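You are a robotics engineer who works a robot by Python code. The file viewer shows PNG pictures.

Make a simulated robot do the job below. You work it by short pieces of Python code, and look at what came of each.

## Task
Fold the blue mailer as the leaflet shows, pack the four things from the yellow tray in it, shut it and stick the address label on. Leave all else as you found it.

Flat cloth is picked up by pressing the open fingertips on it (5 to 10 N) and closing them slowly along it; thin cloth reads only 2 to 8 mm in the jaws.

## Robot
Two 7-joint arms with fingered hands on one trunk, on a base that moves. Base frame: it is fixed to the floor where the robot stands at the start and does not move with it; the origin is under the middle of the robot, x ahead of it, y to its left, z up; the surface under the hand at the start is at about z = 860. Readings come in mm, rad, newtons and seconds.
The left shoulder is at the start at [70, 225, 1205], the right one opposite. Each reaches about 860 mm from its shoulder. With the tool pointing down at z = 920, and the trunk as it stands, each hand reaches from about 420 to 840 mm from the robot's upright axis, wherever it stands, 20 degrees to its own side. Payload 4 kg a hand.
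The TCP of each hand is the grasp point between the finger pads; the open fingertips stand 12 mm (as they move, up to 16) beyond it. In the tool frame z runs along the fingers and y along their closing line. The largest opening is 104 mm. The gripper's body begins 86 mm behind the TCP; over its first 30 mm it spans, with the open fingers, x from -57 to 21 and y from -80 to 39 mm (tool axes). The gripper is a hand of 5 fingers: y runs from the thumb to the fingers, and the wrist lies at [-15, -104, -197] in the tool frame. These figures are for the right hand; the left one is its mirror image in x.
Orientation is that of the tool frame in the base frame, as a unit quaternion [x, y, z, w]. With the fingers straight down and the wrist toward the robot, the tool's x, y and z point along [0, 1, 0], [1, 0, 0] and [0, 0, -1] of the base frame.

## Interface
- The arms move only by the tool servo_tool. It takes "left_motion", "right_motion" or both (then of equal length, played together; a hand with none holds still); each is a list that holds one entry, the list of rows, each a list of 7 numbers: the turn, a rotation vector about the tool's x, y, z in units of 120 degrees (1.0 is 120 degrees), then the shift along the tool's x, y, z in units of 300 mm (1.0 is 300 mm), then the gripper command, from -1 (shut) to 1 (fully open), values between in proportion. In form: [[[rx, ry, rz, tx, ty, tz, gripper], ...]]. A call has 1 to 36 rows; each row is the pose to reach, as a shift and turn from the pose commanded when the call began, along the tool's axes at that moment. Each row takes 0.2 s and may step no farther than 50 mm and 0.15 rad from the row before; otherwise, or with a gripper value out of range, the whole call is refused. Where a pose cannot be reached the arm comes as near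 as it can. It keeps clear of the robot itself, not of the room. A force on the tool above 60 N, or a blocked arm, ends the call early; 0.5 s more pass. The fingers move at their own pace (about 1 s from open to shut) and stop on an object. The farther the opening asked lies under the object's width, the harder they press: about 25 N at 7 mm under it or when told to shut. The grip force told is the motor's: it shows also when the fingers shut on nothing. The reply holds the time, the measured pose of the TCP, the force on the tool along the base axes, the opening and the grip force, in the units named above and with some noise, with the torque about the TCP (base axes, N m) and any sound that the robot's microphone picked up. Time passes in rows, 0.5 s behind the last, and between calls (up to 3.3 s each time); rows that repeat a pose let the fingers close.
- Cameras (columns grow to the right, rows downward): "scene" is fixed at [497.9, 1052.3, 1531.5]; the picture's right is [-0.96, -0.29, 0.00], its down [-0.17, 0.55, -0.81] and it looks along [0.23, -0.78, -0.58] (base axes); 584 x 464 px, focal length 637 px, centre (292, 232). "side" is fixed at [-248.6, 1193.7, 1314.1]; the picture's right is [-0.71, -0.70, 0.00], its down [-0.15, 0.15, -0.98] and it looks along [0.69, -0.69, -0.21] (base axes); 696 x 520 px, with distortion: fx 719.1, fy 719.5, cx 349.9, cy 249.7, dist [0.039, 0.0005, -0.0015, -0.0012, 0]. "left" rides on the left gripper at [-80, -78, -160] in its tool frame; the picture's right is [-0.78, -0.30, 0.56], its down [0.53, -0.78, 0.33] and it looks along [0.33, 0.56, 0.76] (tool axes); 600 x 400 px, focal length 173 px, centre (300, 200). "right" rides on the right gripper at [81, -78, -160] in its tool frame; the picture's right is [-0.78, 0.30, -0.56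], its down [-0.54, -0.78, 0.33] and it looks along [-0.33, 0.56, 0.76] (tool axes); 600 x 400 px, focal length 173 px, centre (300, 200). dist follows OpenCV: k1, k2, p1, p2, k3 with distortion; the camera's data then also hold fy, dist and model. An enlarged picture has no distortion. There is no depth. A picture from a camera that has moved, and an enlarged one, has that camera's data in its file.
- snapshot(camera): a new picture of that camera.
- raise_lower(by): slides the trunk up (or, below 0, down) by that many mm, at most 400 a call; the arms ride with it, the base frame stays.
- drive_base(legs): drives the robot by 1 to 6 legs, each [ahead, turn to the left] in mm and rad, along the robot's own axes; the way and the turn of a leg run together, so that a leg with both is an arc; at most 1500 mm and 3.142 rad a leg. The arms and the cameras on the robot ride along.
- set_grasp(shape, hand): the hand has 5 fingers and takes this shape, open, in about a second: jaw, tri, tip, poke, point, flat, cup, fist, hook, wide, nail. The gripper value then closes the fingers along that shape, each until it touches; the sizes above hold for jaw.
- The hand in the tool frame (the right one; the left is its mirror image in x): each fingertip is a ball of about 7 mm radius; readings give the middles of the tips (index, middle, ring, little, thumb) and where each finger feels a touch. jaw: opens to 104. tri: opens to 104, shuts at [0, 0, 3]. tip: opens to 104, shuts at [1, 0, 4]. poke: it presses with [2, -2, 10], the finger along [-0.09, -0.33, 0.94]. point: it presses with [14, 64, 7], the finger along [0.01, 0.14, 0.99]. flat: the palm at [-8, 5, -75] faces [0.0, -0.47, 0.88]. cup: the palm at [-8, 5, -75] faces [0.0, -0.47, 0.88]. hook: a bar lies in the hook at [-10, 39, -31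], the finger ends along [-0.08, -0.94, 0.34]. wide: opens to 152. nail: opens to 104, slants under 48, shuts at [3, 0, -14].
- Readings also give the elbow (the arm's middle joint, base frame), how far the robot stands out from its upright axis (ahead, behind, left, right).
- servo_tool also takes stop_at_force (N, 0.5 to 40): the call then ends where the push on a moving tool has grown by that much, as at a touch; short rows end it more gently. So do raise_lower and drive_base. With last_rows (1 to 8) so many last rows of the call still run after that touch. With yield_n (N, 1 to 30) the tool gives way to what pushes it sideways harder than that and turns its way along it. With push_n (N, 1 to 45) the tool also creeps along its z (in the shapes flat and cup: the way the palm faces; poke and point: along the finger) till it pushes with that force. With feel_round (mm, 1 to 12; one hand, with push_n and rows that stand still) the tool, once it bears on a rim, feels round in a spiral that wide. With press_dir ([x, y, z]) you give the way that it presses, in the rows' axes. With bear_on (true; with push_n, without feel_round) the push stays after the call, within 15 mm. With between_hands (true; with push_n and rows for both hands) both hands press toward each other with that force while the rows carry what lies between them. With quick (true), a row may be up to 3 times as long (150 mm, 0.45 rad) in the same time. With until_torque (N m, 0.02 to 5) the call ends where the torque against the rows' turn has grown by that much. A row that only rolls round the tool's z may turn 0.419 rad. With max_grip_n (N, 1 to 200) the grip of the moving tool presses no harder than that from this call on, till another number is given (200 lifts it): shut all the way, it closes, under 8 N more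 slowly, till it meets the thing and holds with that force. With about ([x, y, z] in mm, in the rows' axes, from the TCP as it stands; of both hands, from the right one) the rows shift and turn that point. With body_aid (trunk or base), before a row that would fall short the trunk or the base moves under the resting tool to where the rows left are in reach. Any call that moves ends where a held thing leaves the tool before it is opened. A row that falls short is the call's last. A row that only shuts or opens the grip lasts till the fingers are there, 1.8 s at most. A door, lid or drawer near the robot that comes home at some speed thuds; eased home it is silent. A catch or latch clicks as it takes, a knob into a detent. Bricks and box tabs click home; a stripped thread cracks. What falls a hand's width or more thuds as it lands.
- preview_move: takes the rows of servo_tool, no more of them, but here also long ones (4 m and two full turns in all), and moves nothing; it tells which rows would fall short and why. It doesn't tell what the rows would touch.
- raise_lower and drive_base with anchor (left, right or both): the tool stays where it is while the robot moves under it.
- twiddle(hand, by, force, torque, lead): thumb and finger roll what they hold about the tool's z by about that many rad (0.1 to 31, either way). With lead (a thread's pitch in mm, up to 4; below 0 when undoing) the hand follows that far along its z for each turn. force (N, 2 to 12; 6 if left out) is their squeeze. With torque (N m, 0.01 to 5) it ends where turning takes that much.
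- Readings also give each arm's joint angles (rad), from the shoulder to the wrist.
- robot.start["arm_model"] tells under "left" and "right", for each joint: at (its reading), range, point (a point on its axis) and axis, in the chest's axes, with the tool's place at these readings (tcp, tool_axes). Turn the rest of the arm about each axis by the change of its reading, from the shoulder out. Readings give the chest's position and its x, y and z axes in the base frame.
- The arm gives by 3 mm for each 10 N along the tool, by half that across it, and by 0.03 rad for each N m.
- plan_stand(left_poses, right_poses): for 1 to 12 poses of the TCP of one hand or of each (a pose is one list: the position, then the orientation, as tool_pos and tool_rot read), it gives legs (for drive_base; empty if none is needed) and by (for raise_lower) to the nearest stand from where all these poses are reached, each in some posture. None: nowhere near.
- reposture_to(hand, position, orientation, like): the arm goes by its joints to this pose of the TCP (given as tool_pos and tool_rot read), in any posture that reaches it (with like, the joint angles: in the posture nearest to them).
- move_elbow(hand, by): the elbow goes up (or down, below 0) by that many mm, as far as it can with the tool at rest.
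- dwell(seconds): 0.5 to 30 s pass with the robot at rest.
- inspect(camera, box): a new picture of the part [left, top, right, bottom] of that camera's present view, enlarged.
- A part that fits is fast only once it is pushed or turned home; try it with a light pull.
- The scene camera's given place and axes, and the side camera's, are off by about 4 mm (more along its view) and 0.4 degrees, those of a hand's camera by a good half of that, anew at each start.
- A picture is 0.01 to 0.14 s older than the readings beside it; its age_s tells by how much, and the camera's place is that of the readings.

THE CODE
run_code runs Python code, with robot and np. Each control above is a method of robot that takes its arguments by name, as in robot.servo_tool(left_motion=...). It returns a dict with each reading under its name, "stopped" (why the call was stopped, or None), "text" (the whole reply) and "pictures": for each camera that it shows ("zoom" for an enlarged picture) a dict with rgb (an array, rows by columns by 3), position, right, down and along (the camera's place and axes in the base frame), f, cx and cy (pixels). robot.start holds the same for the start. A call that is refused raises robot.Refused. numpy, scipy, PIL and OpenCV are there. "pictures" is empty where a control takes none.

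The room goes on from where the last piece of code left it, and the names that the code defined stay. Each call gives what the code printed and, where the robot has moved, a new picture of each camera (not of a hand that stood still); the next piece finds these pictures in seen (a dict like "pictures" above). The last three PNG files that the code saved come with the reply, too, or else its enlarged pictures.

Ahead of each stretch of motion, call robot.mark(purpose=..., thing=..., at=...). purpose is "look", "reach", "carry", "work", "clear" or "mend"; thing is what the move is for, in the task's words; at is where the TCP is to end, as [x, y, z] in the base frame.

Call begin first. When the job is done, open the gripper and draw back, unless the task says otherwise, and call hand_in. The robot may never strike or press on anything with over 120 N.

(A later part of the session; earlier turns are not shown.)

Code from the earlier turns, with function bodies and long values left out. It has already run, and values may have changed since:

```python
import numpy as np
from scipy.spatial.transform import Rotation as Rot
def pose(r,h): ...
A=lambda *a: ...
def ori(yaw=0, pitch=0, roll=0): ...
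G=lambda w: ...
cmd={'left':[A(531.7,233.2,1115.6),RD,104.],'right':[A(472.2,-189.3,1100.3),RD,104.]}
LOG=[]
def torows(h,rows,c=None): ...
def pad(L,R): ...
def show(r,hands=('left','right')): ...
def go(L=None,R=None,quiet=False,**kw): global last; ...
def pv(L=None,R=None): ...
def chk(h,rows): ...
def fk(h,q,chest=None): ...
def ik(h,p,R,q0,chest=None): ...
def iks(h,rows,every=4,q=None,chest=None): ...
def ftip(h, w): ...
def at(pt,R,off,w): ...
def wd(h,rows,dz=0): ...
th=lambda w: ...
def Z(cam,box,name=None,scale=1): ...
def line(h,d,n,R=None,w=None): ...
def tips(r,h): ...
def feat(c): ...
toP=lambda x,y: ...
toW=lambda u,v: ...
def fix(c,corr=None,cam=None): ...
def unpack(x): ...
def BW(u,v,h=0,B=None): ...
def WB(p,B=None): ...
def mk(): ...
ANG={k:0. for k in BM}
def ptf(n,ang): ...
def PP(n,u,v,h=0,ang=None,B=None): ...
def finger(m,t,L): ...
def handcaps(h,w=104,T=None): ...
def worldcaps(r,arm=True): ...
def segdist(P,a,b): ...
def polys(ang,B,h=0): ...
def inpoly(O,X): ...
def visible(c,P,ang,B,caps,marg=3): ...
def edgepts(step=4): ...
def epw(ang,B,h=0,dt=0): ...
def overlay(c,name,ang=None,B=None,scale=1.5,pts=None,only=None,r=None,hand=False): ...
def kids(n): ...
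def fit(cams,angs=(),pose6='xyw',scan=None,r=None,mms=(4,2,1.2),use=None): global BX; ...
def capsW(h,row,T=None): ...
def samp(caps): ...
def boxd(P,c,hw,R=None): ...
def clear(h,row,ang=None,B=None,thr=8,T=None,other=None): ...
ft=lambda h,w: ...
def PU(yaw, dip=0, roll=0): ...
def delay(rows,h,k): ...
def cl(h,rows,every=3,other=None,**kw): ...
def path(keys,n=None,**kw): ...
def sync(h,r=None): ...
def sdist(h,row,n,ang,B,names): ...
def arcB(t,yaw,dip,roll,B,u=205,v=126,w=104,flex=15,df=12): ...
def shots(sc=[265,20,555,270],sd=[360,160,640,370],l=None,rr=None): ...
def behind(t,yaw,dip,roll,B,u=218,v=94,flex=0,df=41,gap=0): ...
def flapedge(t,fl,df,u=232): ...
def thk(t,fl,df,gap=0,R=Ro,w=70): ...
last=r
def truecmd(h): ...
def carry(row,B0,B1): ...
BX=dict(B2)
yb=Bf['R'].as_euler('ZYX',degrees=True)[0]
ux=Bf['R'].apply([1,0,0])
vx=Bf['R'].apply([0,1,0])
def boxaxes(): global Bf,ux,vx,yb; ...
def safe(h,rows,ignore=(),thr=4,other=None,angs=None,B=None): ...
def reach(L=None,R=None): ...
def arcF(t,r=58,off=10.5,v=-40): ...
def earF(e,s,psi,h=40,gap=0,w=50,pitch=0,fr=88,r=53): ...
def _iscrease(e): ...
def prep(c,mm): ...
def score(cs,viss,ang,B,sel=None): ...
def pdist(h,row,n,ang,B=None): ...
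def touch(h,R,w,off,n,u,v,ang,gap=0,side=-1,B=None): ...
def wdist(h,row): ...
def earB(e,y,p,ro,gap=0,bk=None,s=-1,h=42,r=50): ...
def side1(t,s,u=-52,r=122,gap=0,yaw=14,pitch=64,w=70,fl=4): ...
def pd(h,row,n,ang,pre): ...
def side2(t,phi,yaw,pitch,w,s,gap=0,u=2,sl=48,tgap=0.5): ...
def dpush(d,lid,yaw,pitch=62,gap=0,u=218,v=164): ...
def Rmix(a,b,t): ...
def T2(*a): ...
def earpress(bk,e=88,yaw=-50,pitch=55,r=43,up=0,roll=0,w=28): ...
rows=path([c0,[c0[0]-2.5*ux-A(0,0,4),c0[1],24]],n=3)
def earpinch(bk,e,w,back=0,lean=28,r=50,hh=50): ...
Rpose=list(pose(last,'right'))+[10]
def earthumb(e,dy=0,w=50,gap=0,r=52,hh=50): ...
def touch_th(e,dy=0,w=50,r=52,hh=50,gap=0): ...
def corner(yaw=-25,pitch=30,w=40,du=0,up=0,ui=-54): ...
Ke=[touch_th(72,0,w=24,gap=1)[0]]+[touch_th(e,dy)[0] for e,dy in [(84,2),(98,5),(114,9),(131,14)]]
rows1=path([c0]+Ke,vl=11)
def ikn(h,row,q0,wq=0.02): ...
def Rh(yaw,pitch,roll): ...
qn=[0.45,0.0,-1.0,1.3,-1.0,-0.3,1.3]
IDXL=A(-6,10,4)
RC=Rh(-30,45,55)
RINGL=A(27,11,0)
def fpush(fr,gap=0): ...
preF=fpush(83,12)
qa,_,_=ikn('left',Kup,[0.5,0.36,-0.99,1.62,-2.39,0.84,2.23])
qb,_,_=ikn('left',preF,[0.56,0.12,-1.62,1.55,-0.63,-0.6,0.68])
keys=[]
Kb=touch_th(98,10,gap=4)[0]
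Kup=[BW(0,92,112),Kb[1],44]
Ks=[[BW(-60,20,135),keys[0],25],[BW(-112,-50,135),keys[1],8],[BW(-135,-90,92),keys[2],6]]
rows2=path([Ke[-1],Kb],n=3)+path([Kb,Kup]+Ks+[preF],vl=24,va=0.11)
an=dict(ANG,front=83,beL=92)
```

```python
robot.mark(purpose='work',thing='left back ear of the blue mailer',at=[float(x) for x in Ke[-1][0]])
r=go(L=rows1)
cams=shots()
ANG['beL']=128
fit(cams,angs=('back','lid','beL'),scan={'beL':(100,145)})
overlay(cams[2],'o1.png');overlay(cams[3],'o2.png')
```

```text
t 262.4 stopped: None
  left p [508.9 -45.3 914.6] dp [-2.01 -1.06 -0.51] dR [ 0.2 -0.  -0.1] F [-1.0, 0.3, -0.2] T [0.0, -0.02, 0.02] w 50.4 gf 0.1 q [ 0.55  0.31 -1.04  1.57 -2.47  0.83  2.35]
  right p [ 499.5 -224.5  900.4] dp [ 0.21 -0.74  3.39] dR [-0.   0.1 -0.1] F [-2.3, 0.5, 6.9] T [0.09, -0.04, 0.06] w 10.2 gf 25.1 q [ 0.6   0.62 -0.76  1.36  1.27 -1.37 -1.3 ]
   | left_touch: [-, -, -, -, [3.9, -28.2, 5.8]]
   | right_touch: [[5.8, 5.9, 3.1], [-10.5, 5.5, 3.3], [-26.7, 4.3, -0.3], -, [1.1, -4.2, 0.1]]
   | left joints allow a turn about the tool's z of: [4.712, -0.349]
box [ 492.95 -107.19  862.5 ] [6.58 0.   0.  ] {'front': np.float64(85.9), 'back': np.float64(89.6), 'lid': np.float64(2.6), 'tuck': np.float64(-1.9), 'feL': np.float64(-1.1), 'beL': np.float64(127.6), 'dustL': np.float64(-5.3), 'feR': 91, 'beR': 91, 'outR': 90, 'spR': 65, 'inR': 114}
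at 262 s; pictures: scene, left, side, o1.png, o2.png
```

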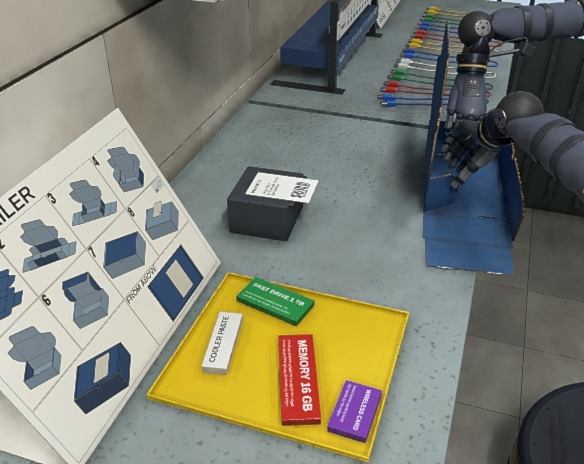

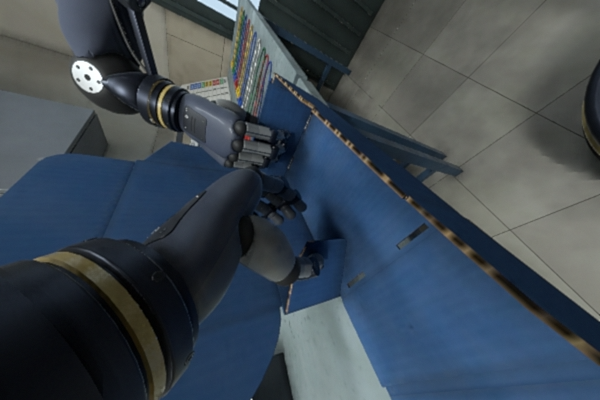

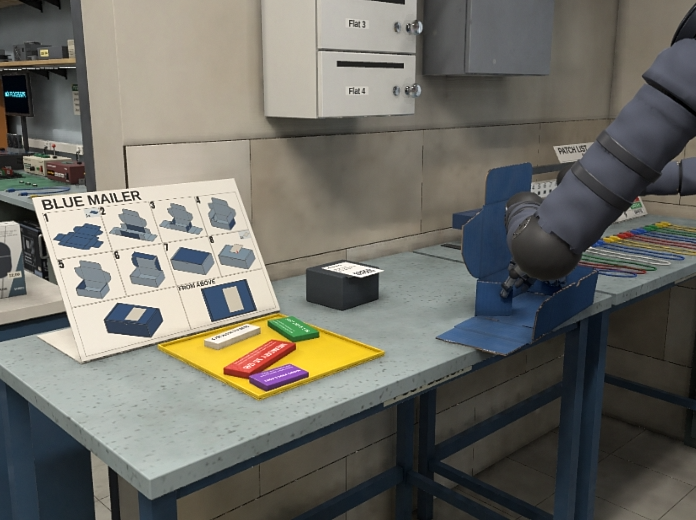

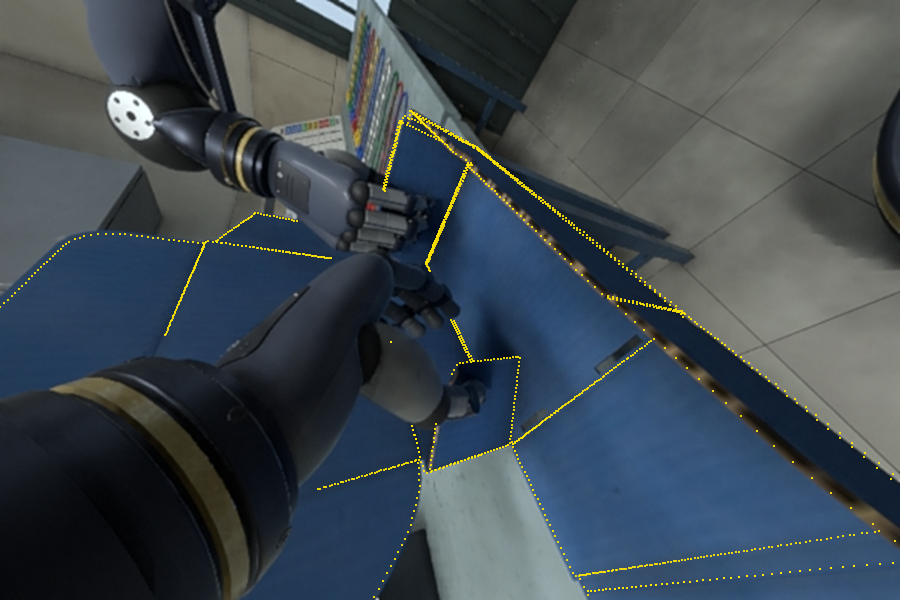

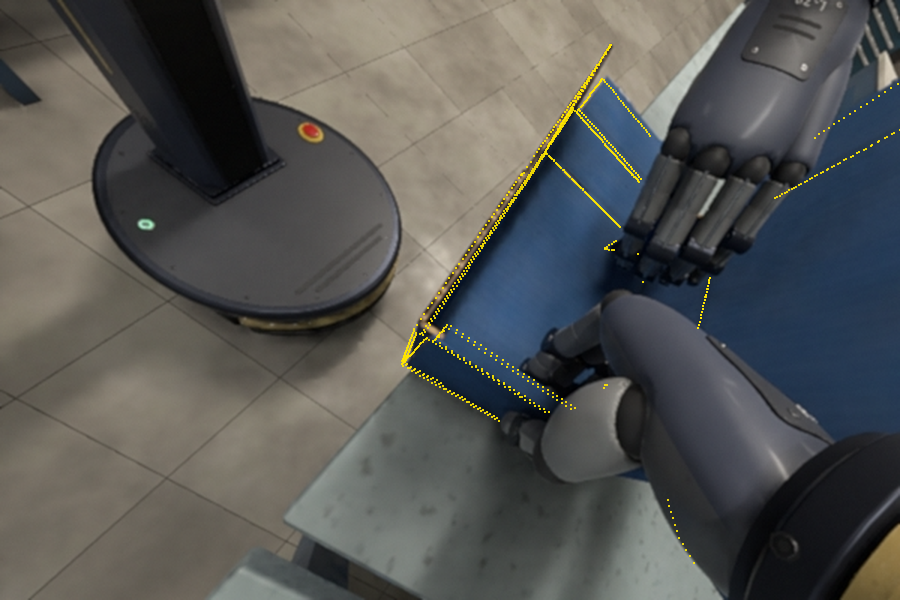

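```python
boxaxes()
RC=Rh(-30,45,55)
preF=fpush(83,12)
Kx=touch_th(136,15)[0]
Kb=touch_th(92,10,gap=4)[0]; Km=touch_th(114,12,gap=2)[0]
Kup=[BW(0,98,112),Kb[1],44]
Ks=[[BW(-60,20,135),keys[0],25],[BW(-112,-50,135),keys[1],8],[BW(-137,-90,92),keys[2],6]]
rows2=path([cmd['left'],Kx],n=2)+path([Kx,Km,Kb,Kup]+Ks+[preF],vl=24,va=0.11)
print(len(rows2))
if safe('left',rows2,thr=5,other=[Rpose],angs=an,ignore=('beL',)) and reach(L=rows2):
    robot.mark(purpose='mend',thing='front wall of the blue mailer',at=[float(x) for x in preF[0]])
    r=go(L=rows2)
    print(last['left_elbow'])
    cams=shots()
    ANG['beL']=90
    fit(cams,angs=('back','lid','beL','front'),scan={'beL':(70,110)})
    overlay(cams[0],'o1.png');overlay(cams[2],'o2.png');cc=Z('right',[190,130,310,240],'s3.png',1.5)
```

```text
26
t 268.1 stopped: None
  left p [ 376.8 -218.6  906. ] dp [ 0.   -1.82 -0.18] dR [0.2 0.2 0.1] F [0.1, 0.3, -0.4] T [0.0, -0.01, -0.01] w 6.6 gf 0.1 q [ 0.52  0.1  -1.62  1.51 -0.69 -0.58  0.71]
  right p [ 499.9 -224.8  900.5] dp [ 0.61 -1.04  3.49] dR [ 0.1 -0.  -0.1] F [-1.3, 0.4, 8.2] T [0.16, 0.01, 0.09] w 9.7 gf 25.0 q [ 0.6   0.62 -0.76  1.36  1.27 -1.37 -1.3 ]
   | right_touch: [[7.0, 6.3, 3.9], [-11.4, 5.4, 3.6], [-27.6, 4.6, 0.6], -, [1.9, -3.7, 0.1]]
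   | left joints allow a turn about the tool's z of: [1.047, -0.873]
[235.4, 239.6, 1081.2]
box [ 494.43 -106.65  862.5 ] [6.49 0.   0.  ] {'front': np.float64(86.6), 'back': np.float64(90.0), 'lid': np.float64(2.3), 'tuck': np.float64(-1.9), 'feL': np.float64(-1.1), 'beL': np.float64(92.2), 'dustL': np.float64(-5.3), 'feR': 91, 'beR': 91, 'outR': 90, 'spR': 65, 'inR': 114}
at 268 s; pictures: scene, left, side, o1.png, o2.png, s3.png
```

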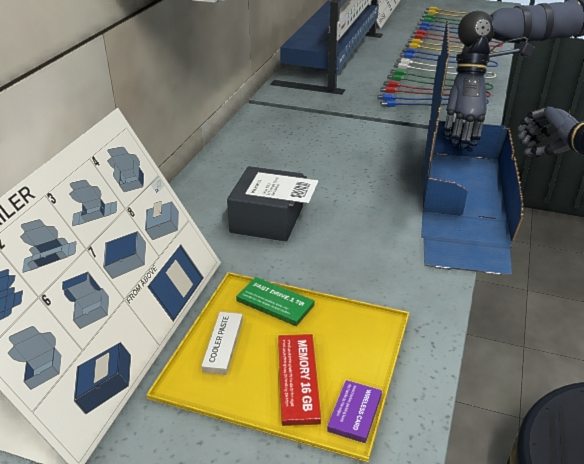

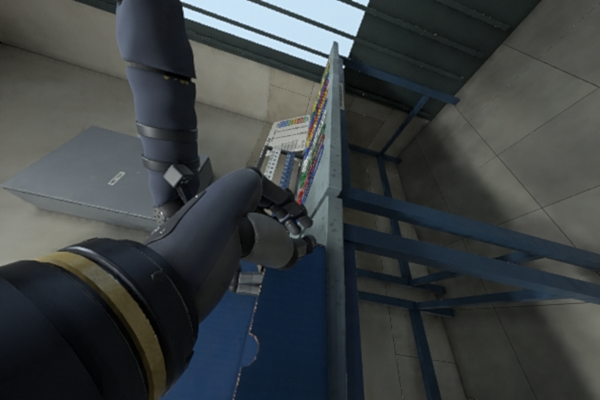

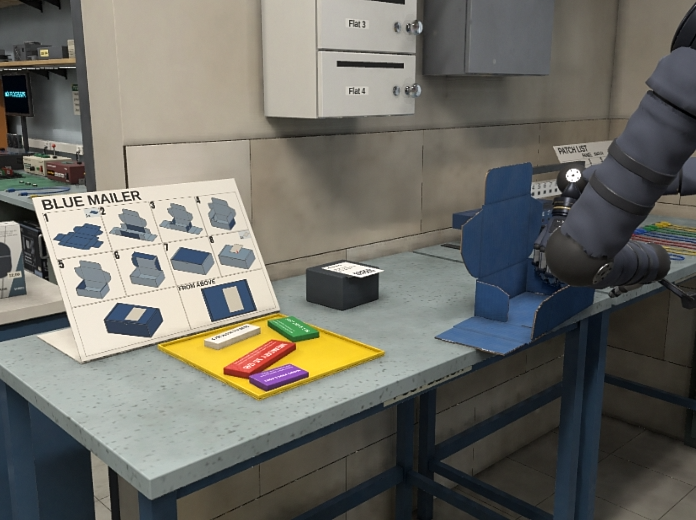

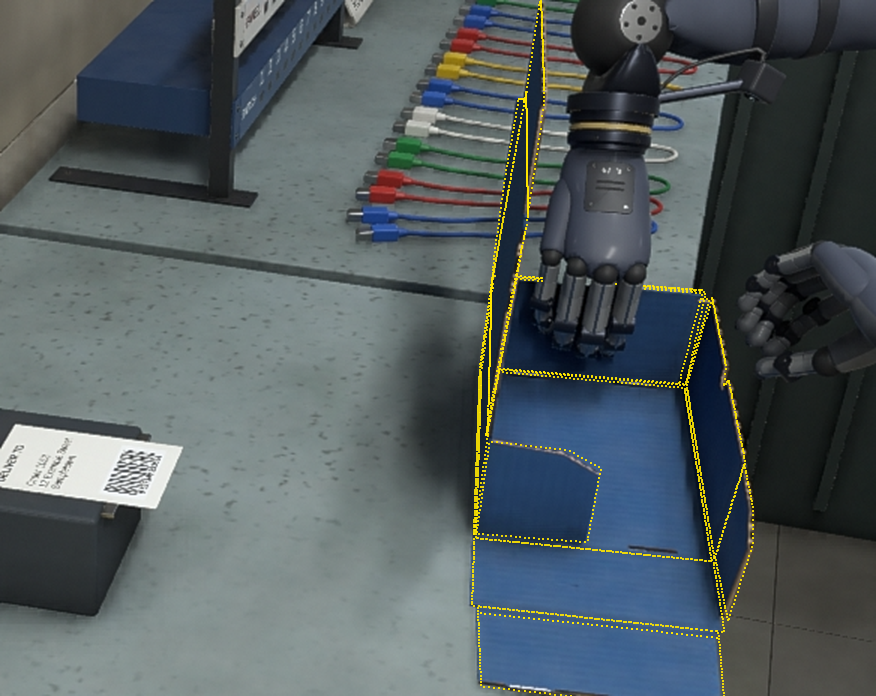

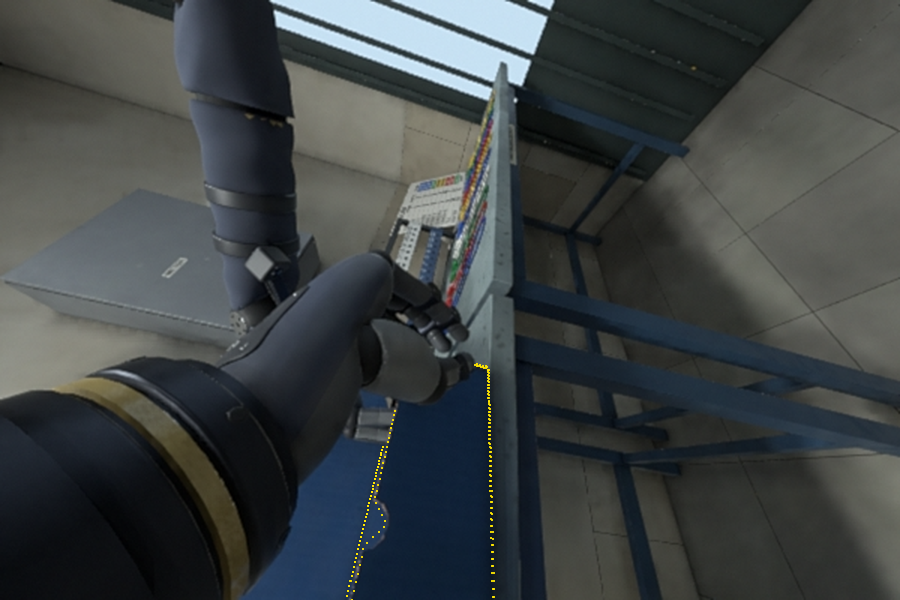

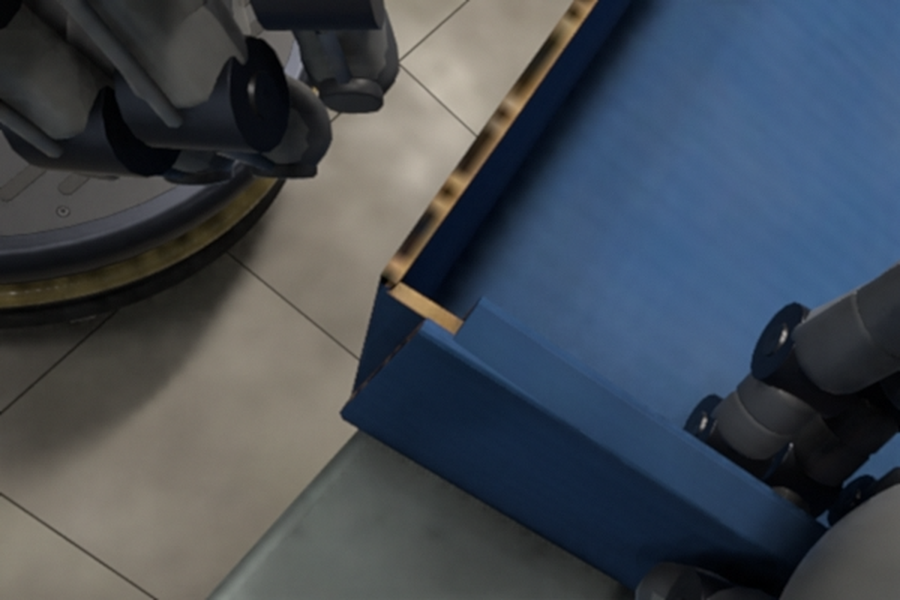

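```python
boxaxes()
F1=fpush(92,-4)
F1[0]=F1[0]-A(0,0,2)
rows=path([cmd['left'],fpush(84,2),F1],n=8)
robot.mark(purpose='mend',thing='front wall of the blue mailer',at=[float(x) for x in F1[0]])
r=go(L=rows,stop_at_force=16)
print([l for l in last['text'].split('\n') if not l.startswith(('left','right'))][:3])
print(WB(pose(last,'left')[0]),[WB(t).round(1) for t in tips(last,'left')])
ca=Z('scene',[425,110,530,185],'s1.png',2)
cc=Z('right',[190,130,310,240],'s3.png',1.5)
```

```text
Traceback (most recent call last):
  File "code112", line 3, in <module>
    F1[0]=F1[0]-A(0,0,2)
    ~~^^^
TypeError: 'tuple' object does not support item assignment
at 268 s; pictures: none, as the robot has not moved
```

```python
F1=list(fpush(92,-4))
F1[0]=F1[0]-A(0,0,2)
rows=path([cmd['left'],fpush(84,2),F1],n=8)
robot.mark(purpose='mend',thing='front wall of the blue mailer',at=[float(x) for x in F1[0]])
r=go(L=rows,stop_at_force=16)
print([l for l in last['text'].split('\n') if not l.startswith(('left','right'))][:3])
print(WB(pose(last,'left')[0]),[WB(t).round(1) for t in tips(last,'left')])
ca=Z('scene',[425,110,530,185],'s1.png',2)
cc=Z('right',[190,130,310,240],'s3.png',1.5)
```

```text
t 270.2 stopped: None
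  left p [ 400.8 -213.6  909.2] dp [-3.47 -0.49  1.62] dR [-0.1  0.1 -0.2] F [-6.9, 0.1, 3.4] T [-0.04, -0.16, -0.03] w 6.7 gf 0.1 q [ 0.56  0.11 -1.6   1.48 -0.67 -0.53  0.71]
  right p [ 501.6 -222.3  901.9] dp [2.31 1.46 4.89] dR [ 0.2 -0.3 -0.4] F [6.5, 0.6, 4.7] T [0.13, -0.03, 0.0] w 9.4 gf 24.7 q [ 0.6   0.62 -0.76  1.36  1.27 -1.37 -1.31]
   | left_touch: [-, -, [31.2, 6.8, 7.3], -, -]
   | right_touch: [[7.3, 6.0, 3.3], [-11.7, 6.3, 3.6], [-27.5, 3.9, 1.0], -, [0.7, -4.1, -0.1]]
   | left joints allow a turn about the tool's z of: [1.047, -0.873]
['time_s: 270.2', 'trunk travel left (down, up): [-862.0, 78.0]', 'robot x, y, heading: [4.0, 2.1, -0.001]']
[-105.12  -95.69   46.7 ] [array([-108.3, -107.3,   44.3]), array([ -95.5, -104. ,   54.7]), array([-84.9, -98.2,  66.7]), array([-79.8, -93.8,  87. ]), array([-102.6,  -87.1,   39.9])]
at 270 s; pictures: scene, left, side, s1.png, s3.png
```

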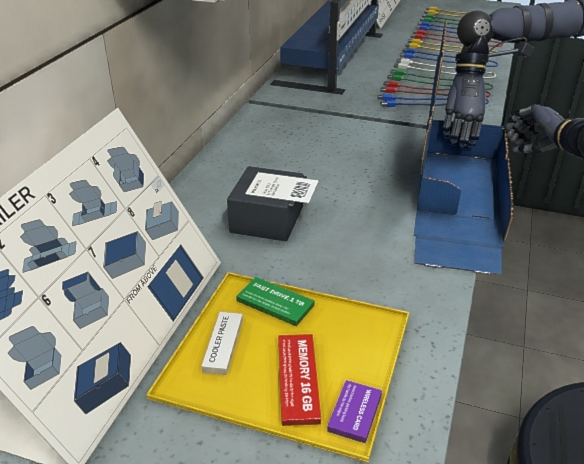

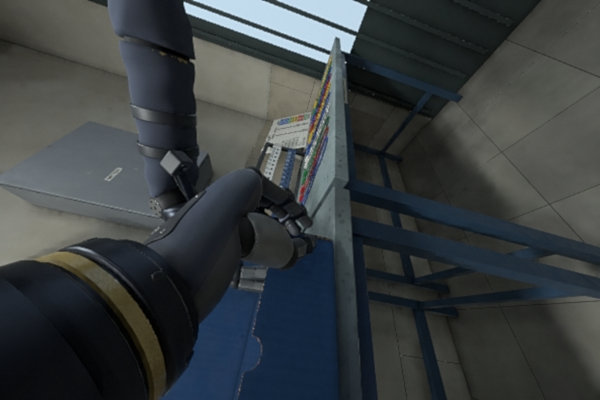

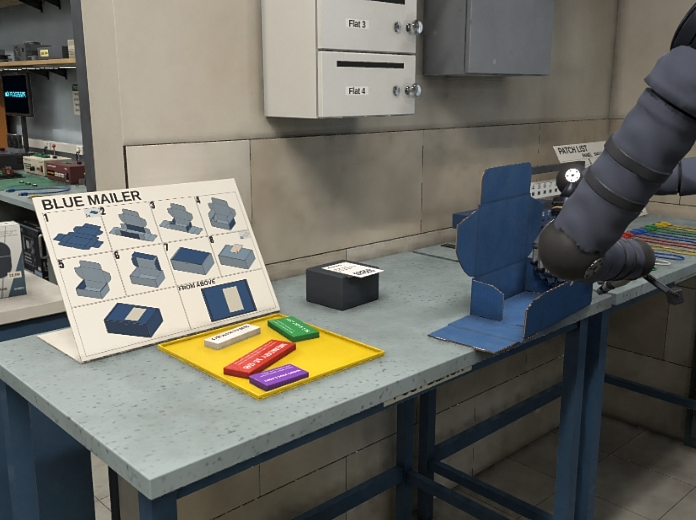

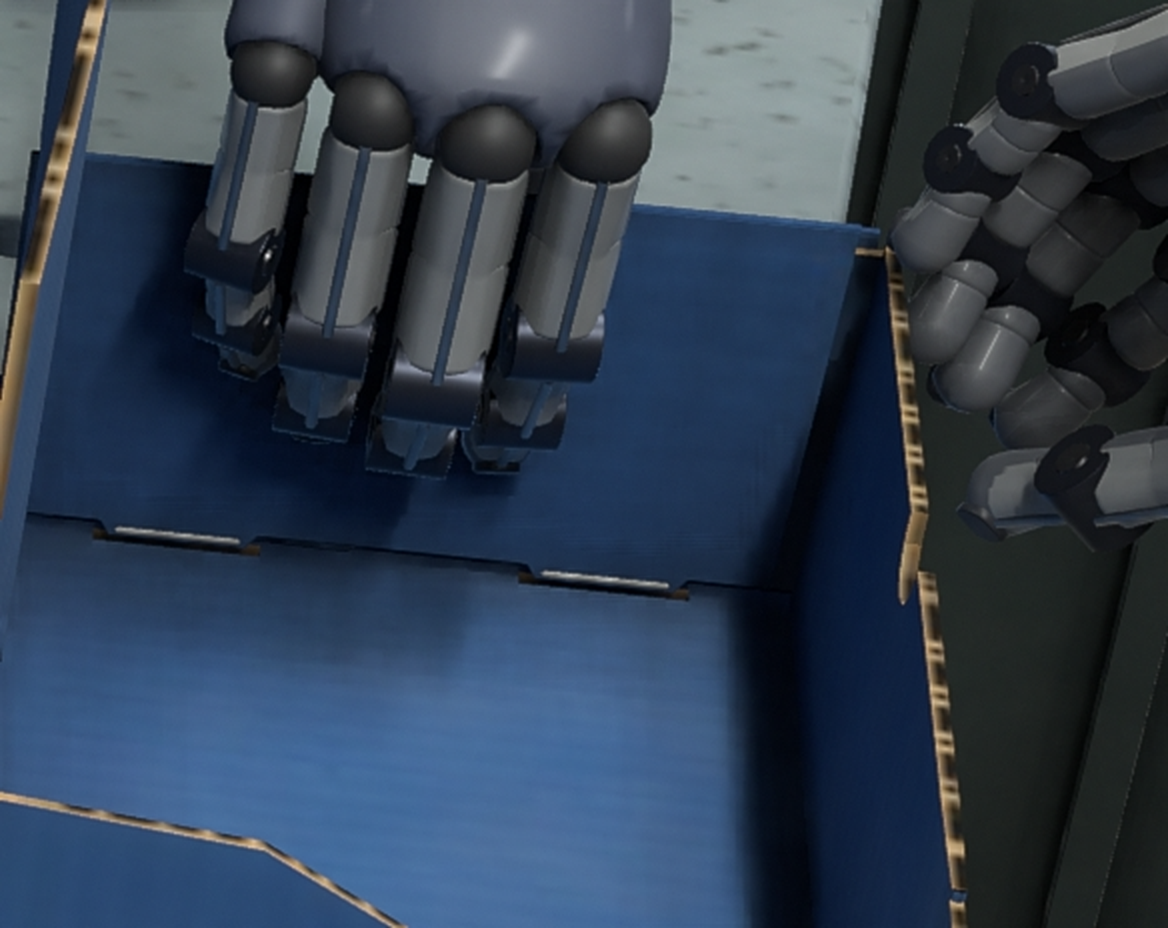

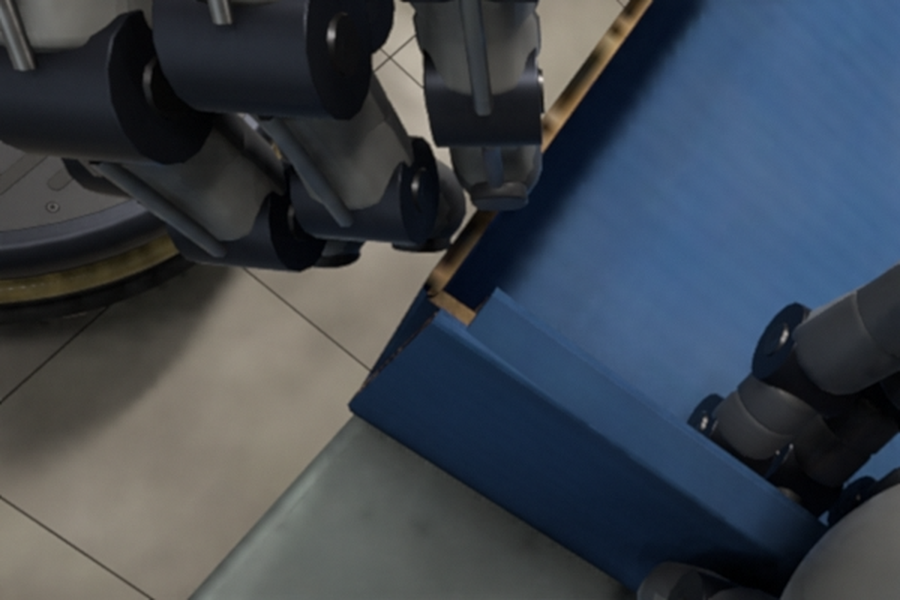

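```python
cams=shots()
BX['R']=Rot.from_euler('z',3.5,degrees=True); BX['p'][0]+=8
ANG.update(front=89,spR=78,inR=102)
fit(cams,angs=('back','lid','front'),mms=(6,3,1.5)); boxaxes()
cR=cmd['right']
C=cR[0]+cR[1].apply(A(0,1,2))
S1=at(C-A(0,0,13)+1*vx+1*ux,ori(yb+91,-17),A(0,1,2),0)
rowsR=path([cR,S1],n=6)+[S1]*2
print(clear('right',[S1[0]+A(0,0,14),S1[1],10],thr=15,other=list(pose(last,'left'))+[6]))
if reach(R=rowsR):
    robot.mark(purpose='work',thing='right inner panel of the blue mailer',at=[float(x) for x in S1[0]])
    r=go(R=rowsR)
    print(last['right_fingertips'],[k for k in last if k not in LOG[3]])
    print([l for l in last['text'].split('\n') if not l.startswith(('left','right'))][:3])
    ca=Z('scene',[425,110,530,185],'s1.png',2)
    cb=Z('scene',[440,143,500,172],'s2.png',2)
```

```text
box [ 500.96 -104.19  862.5 ] [3.83 0.   0.  ] {'front': np.float64(90.9), 'back': np.float64(93.3), 'lid': np.float64(-1.7), 'tuck': np.float64(-1.9), 'feL': np.float64(-1.1), 'beL': np.float64(92.2), 'dustL': np.float64(-5.3), 'feR': 91, 'beR': 91, 'outR': 90, 'spR': 78, 'inR': 102}
{'feR': ('idx3', 1.8), 'beR': ('mid3', 2.0), 'outR': ('th2', 0.8), 'spR': ('th1', 1.3), 'inR': ('idx3', -5.5)}
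t 272.0 stopped: None
  left p [ 402.9 -213.   907.9] dp [-1.37  0.11  0.32] dR [0.  0.  0.1] F [-2.2, 0.5, -0.4] T [-0.03, -0.04, -0.01] w 7.3 gf 0.1 q [ 0.56  0.11 -1.59  1.47 -0.66 -0.53  0.72]
  right p [ 502.1 -220.7  898.5] dp [ 1.92  1.77 14.44] dR [ 0.3 -0.7  0.1] F [-0.4, -1.2, 25.3] T [0.14, -0.02, 0.08] w 10.8 gf 25.2 q [ 0.62  0.6  -0.81  1.39  1.16 -1.36 -1.2 ]
   | left_mean force: [-2.36, 1.06, -0.49]
   | left_touch: [-, -, [30.4, 12.3, 8.3], -, -]
   | right_mean force: [0.25, -0.49, 26.43]
   | right_touch: [[7.1, 3.3, 3.0], [-12.9, 4.6, 5.3], [-27.3, 1.8, 0.9], -, [1.1, -7.1, 0.2]]
   | right joints allow a turn about the tool's z of: [2.094, -2.094]
[[6.4, 6.9, 2.2], [-11.5, 7.8, 1.6], [-26.6, 6.2, -1.2], [-43.5, 10.2, -13.6], [0.1, -11.8, 2.3]] []
['time_s: 272.0', 'trunk travel left (down, up): [-862.0, 78.0]', 'robot x, y, heading: [4.0, 2.1, -0.001]']
at 272 s; pictures: scene, right, side, s1.png, s2.png
```

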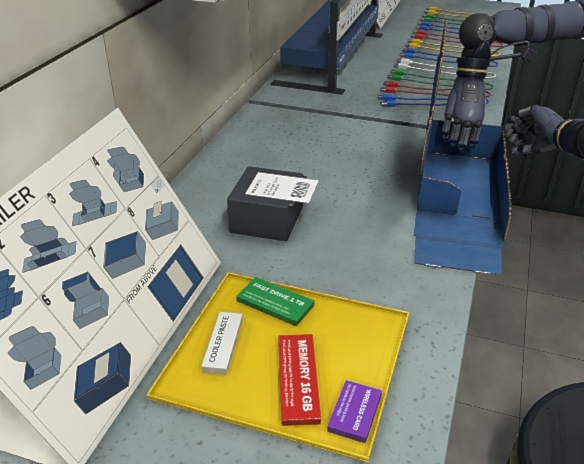

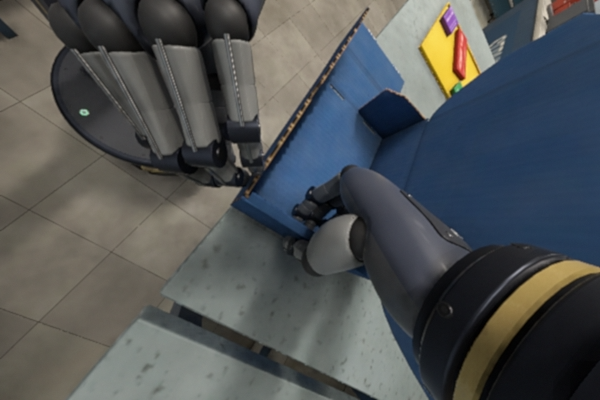

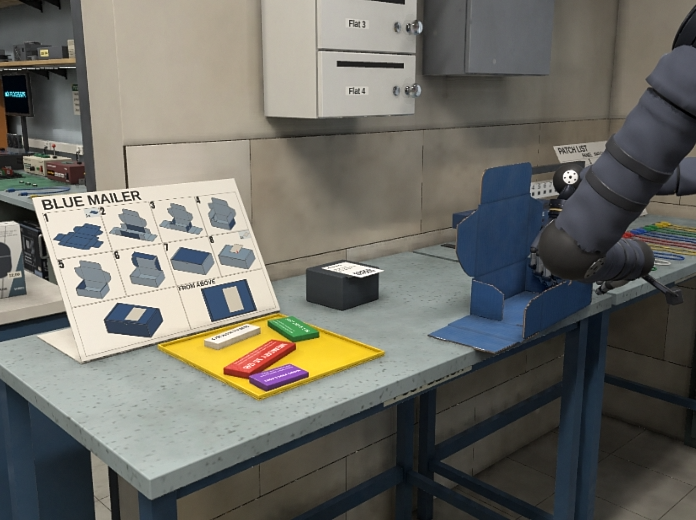

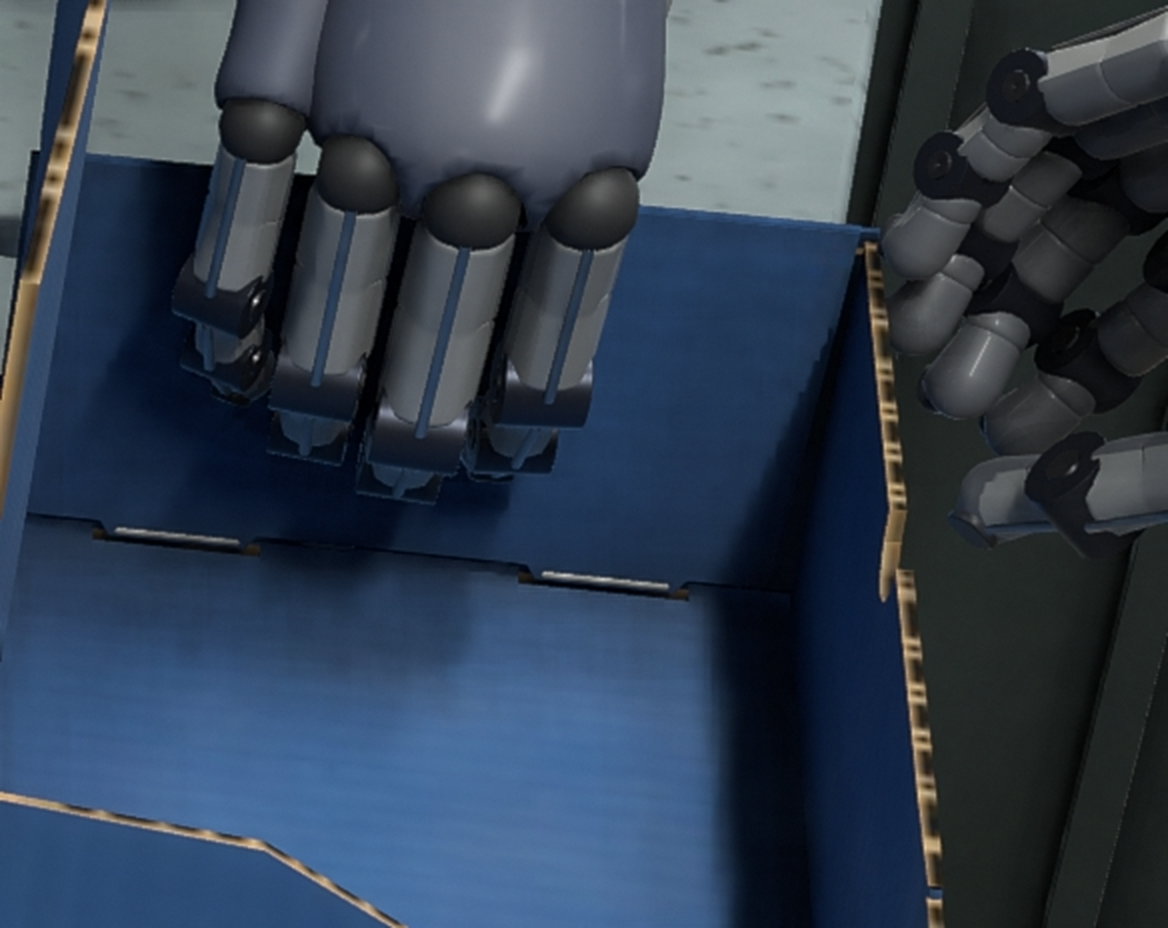

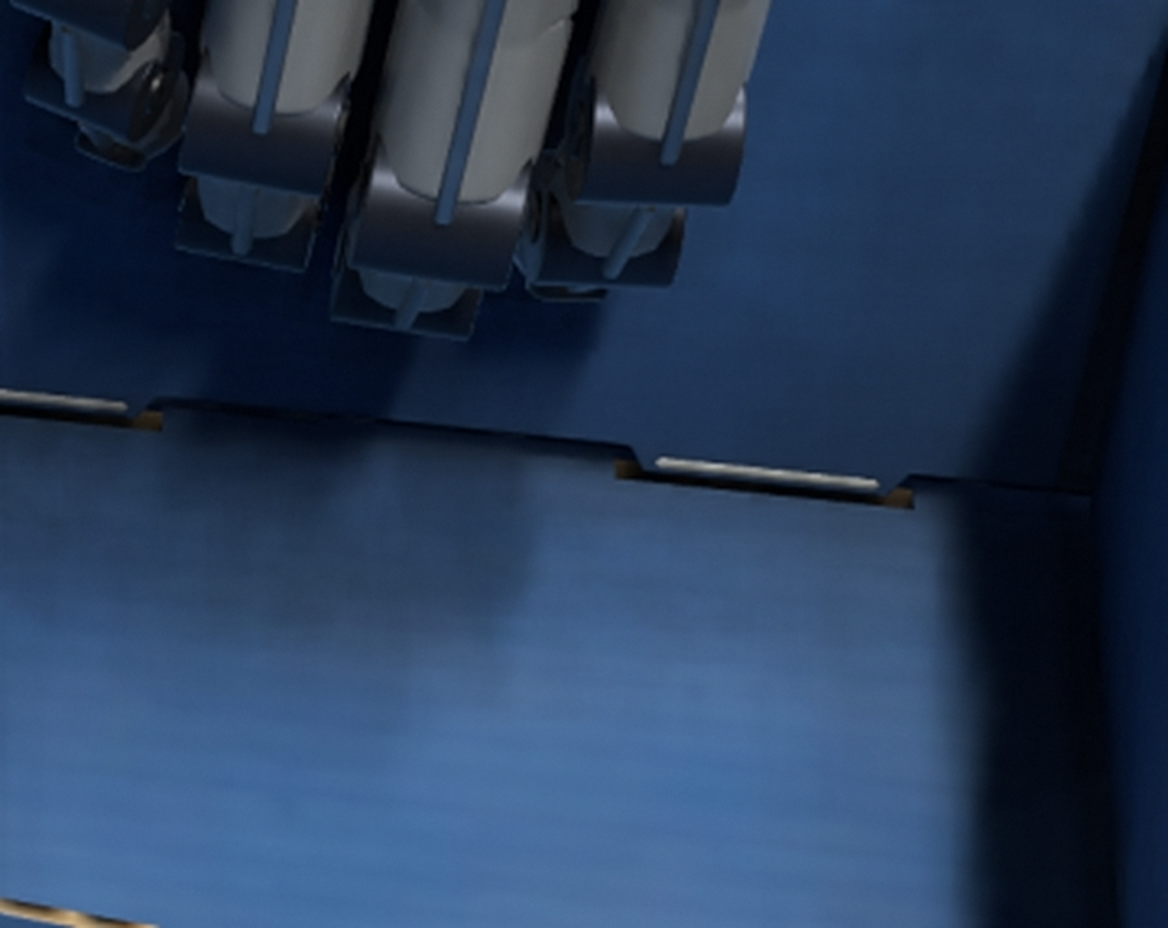

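```python
ca=Z('scene',[484,117,519,145],'s1.png',2)
cc=Z('right',[235,170,295,215],'s2.png',2)
cd=Z('side',[560,270,610,310],'s3.png',1.5)
```

```text
at 272 s; pictures: s1.png, s2.png, s3.png
```

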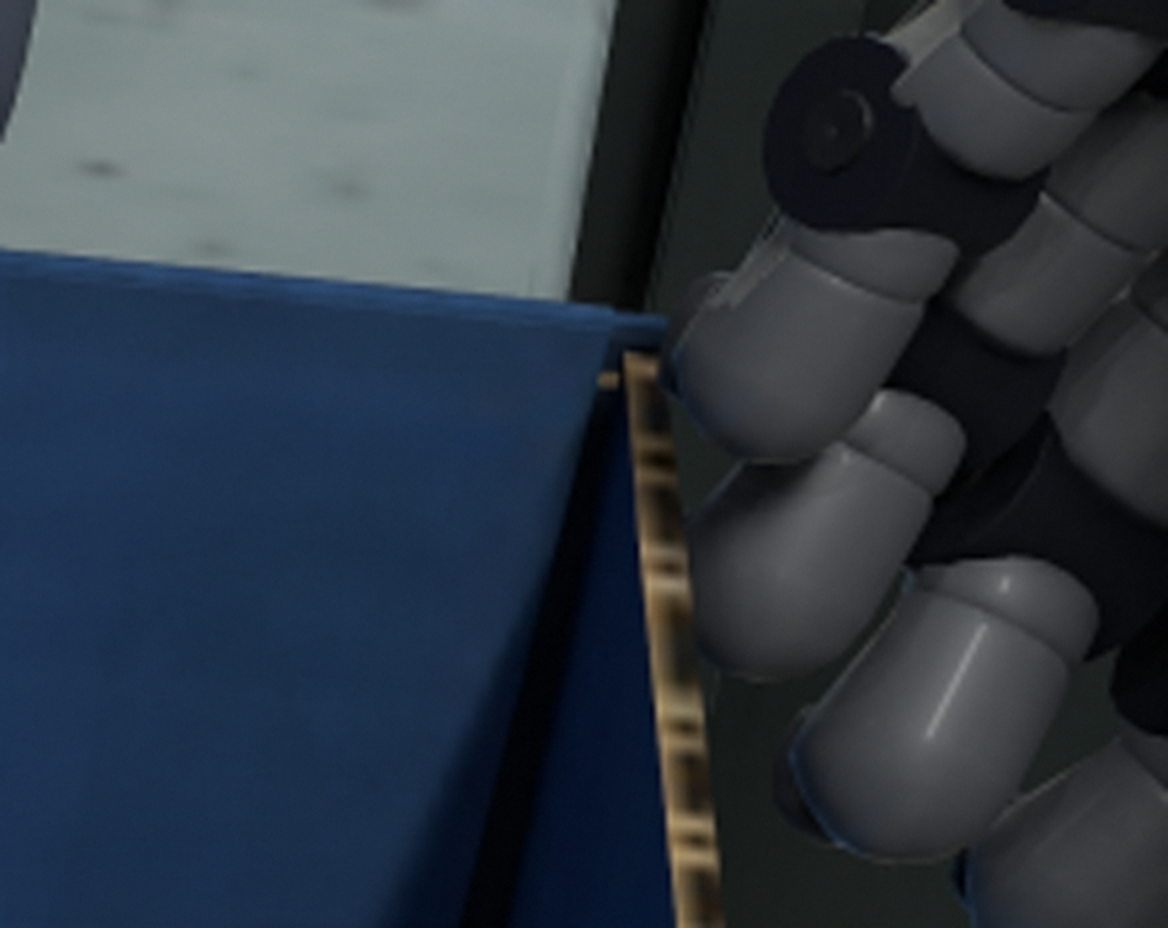

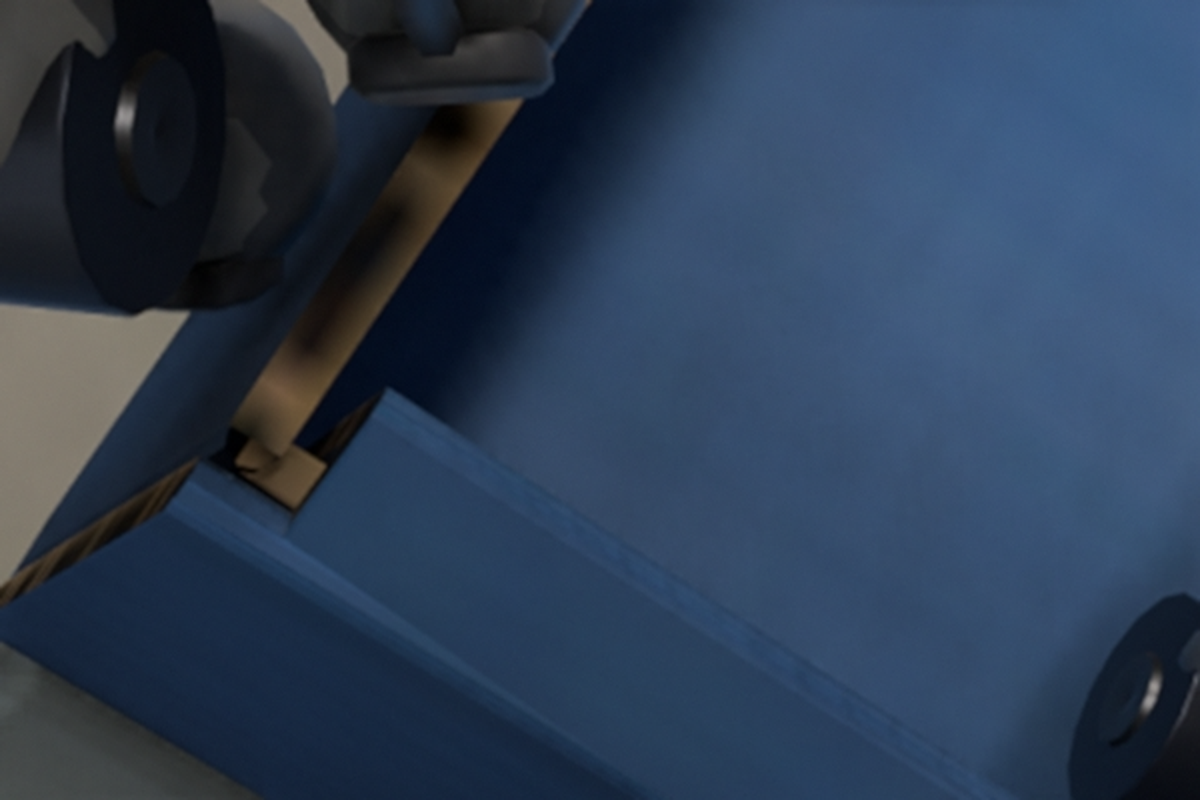

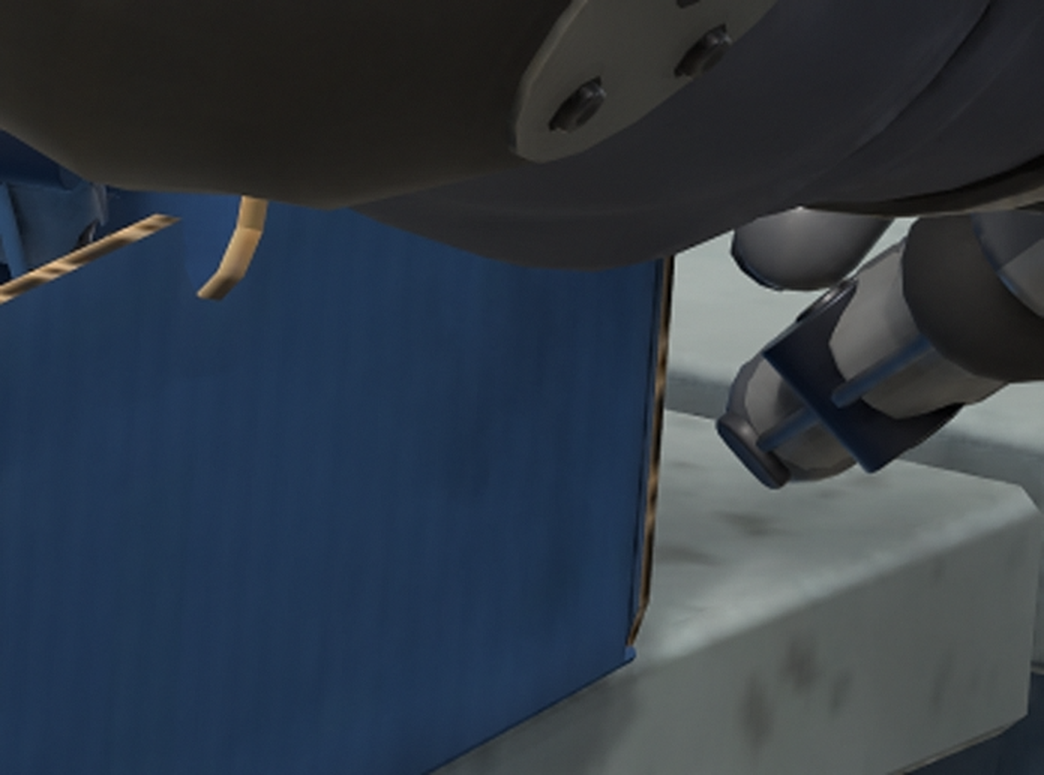

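```python
print(LOG[-3]['left_fingertips'],LOG[-2]['left_fingertips'],LOG[-2]['left_force'])
ANG.update(front=90,back=90,lid=2,spR=62,inR=118)
cams=shots(); fit(cams,angs=('back','lid','front')); boxaxes()
Rpose=list(pose(last,'right'))+[10]
print([WB(t).round(1) for t in tips(last,'right')])
qn=last['left_joint angles']
out=[]
for yaw in (-40,-25,-10,5):
  for pitch in (15,25,35):
    for roll in (0,20,40,55):
        R=Rh(yaw,pitch,roll)
        row=at(BW(-63,-114,89),R,IDXL,6)
        c=clear('left',row,thr=3,other=Rpose)
        hd=c.get('hand',(0,0,30))
        q,e,pts=ikn('left',row,qn)
        f=R.inv().apply(A(0,0,-1)); ang=np.degrees(np.arccos(f@A(0.03,-0.25,0.968)))
        if hd[2]>3: print(yaw,pitch,roll,'ang',round(ang),f.round(2),hd,[k for k in c if k not in('hand','spR','inR')],'q',q.round(2),round(e,1),np.round(pts[3]))
```

```text
[[-6.3, 9.8, 3.9], [10.5, 10.3, 3.2], [27.3, 11.1, -0.1], [43.6, 13.2, -13.7], [-0.2, -10.8, 3.3]] [[-6.3, 9.8, 3.9], [10.5, 10.3, 3.2], [27.0, 9.2, -0.9], [43.6, 13.2, -13.7], [-0.2, -10.8, 3.3]] [-6.9, 0.1, 3.4]
box [ 501.21 -103.96  862.5 ] [3.85 0.   0.  ] {'front': np.float64(92.7), 'back': np.float64(93.5), 'lid': np.float64(-1.8), 'tuck': np.float64(-1.9), 'feL': np.float64(-1.1), 'beL': np.float64(92.2), 'dustL': np.float64(-5.3), 'feR': 91, 'beR': 91, 'outR': 90, 'spR': 62, 'inR': 118}
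[array([ -13.4, -110.7,   31.8]), array([   4.5, -109.3,   32.4]), array([  19.5, -109.7,   35.7]), array([  36.1, -102. ,   46.7]), array([  -6.8, -128.5,   37.2])]
-25 35 0 ang 21 [ 0.   -0.57  0.82] ('lit2', 'palm', 7.1) ['front'] q [ 0.3  -0.11 -1.29  1.42 -0.9  -0.97  1.3 ] 0.0 [ 168.  170. 1057.]
-10 25 0 ang 11 [ 0.   -0.42  0.91] ('ring2', 'palm', 10.9) ['front'] q [ 0.3  -0.29 -1.25  1.31 -0.81 -1.27  1.28] 0.0 [ 167.  115. 1072.]
-10 25 20 ang 14 [-0.14 -0.4   0.91] ('lit2', 'palm', 3.1) ['front'] q [ 0.36 -0.17 -1.26  1.44 -0.61 -1.12  0.95] 0.0 [ 187.  152. 1069.]
-10 35 0 ang 21 [-0.   -0.57  0.82] ('ring2', 'palm', 15.4) ['front'] q [ 0.3  -0.26 -1.33  1.25 -1.01 -1.25  1.46] 0.0 [ 163.  122. 1069.]
-10 35 20 ang 23 [-0.2  -0.54  0.82] ('lit2', 'palm', 9.9) ['front'] q [ 0.33 -0.15 -1.33  1.39 -0.86 -1.06  1.11] 0.0 [ 178.  159. 1063.]
-10 35 40 ang 27 [-0.37 -0.44  0.82] ('lit3', 'palm', 3.1) ['front'] q [ 0.46 -0.05 -1.39  1.49 -0.58 -0.95  0.77] 0.0 [ 218.  190. 1075.]
5 15 0 ang 1 [-0.   -0.26  0.97] ('mid1', 'palm', 9.8) [] q [ 0.7  -0.35 -1.57  1.2  -0.2  -1.65  1.67] 7.0 [ 263.   94. 1137.]
5 25 0 ang 11 [-0.   -0.42  0.91] ('mid1', 'palm', 17.2) ['front'] q [ 0.59 -0.35 -1.57  1.17 -0.48 -1.64  1.67] 10.2 [ 235.   94. 1116.]
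5 25 20 ang 14 [-0.14 -0.4   0.91] ('ring1', 'palm', 10.5) ['front'] q [ 0.32 -0.32 -1.25  1.28 -0.79 -1.3   1.12] 0.0 [ 171.  106. 1078.]
5 35 0 ang 21 [ 0.   -0.57  0.82] (0, 0, 30) ['front', 'outR'] q [ 0.49 -0.35 -1.57  1.11 -0.75 -1.6   1.7 ] 13.9 [ 210.   94. 1100.]
5 35 20 ang 23 [-0.2  -0.54  0.82] ('ring2', 'palm', 15.6) ['front'] q [ 0.33 -0.31 -1.35  1.2  -0.97 -1.31  1.26] 0.0 [ 170.  108. 1077.]
5 35 40 ang 27 [-0.37 -0.44  0.82] ('lit2', 'palm', 10.8) ['front'] q [ 0.38 -0.2  -1.35  1.36 -0.77 -1.16  0.89] 0.0 [ 189.  142. 1072.]
5 35 55 ang 31 [-0.47 -0.33  0.82] ('lit3', 'palm', 5.4) ['front'] q [ 0.48 -0.13 -1.4   1.44 -0.53 -1.1   0.65] 0.0 [ 221.  164. 1082.]
at 272 s; pictures: 434_zoom.png, 435_zoom.png, 436_zoom.png
```

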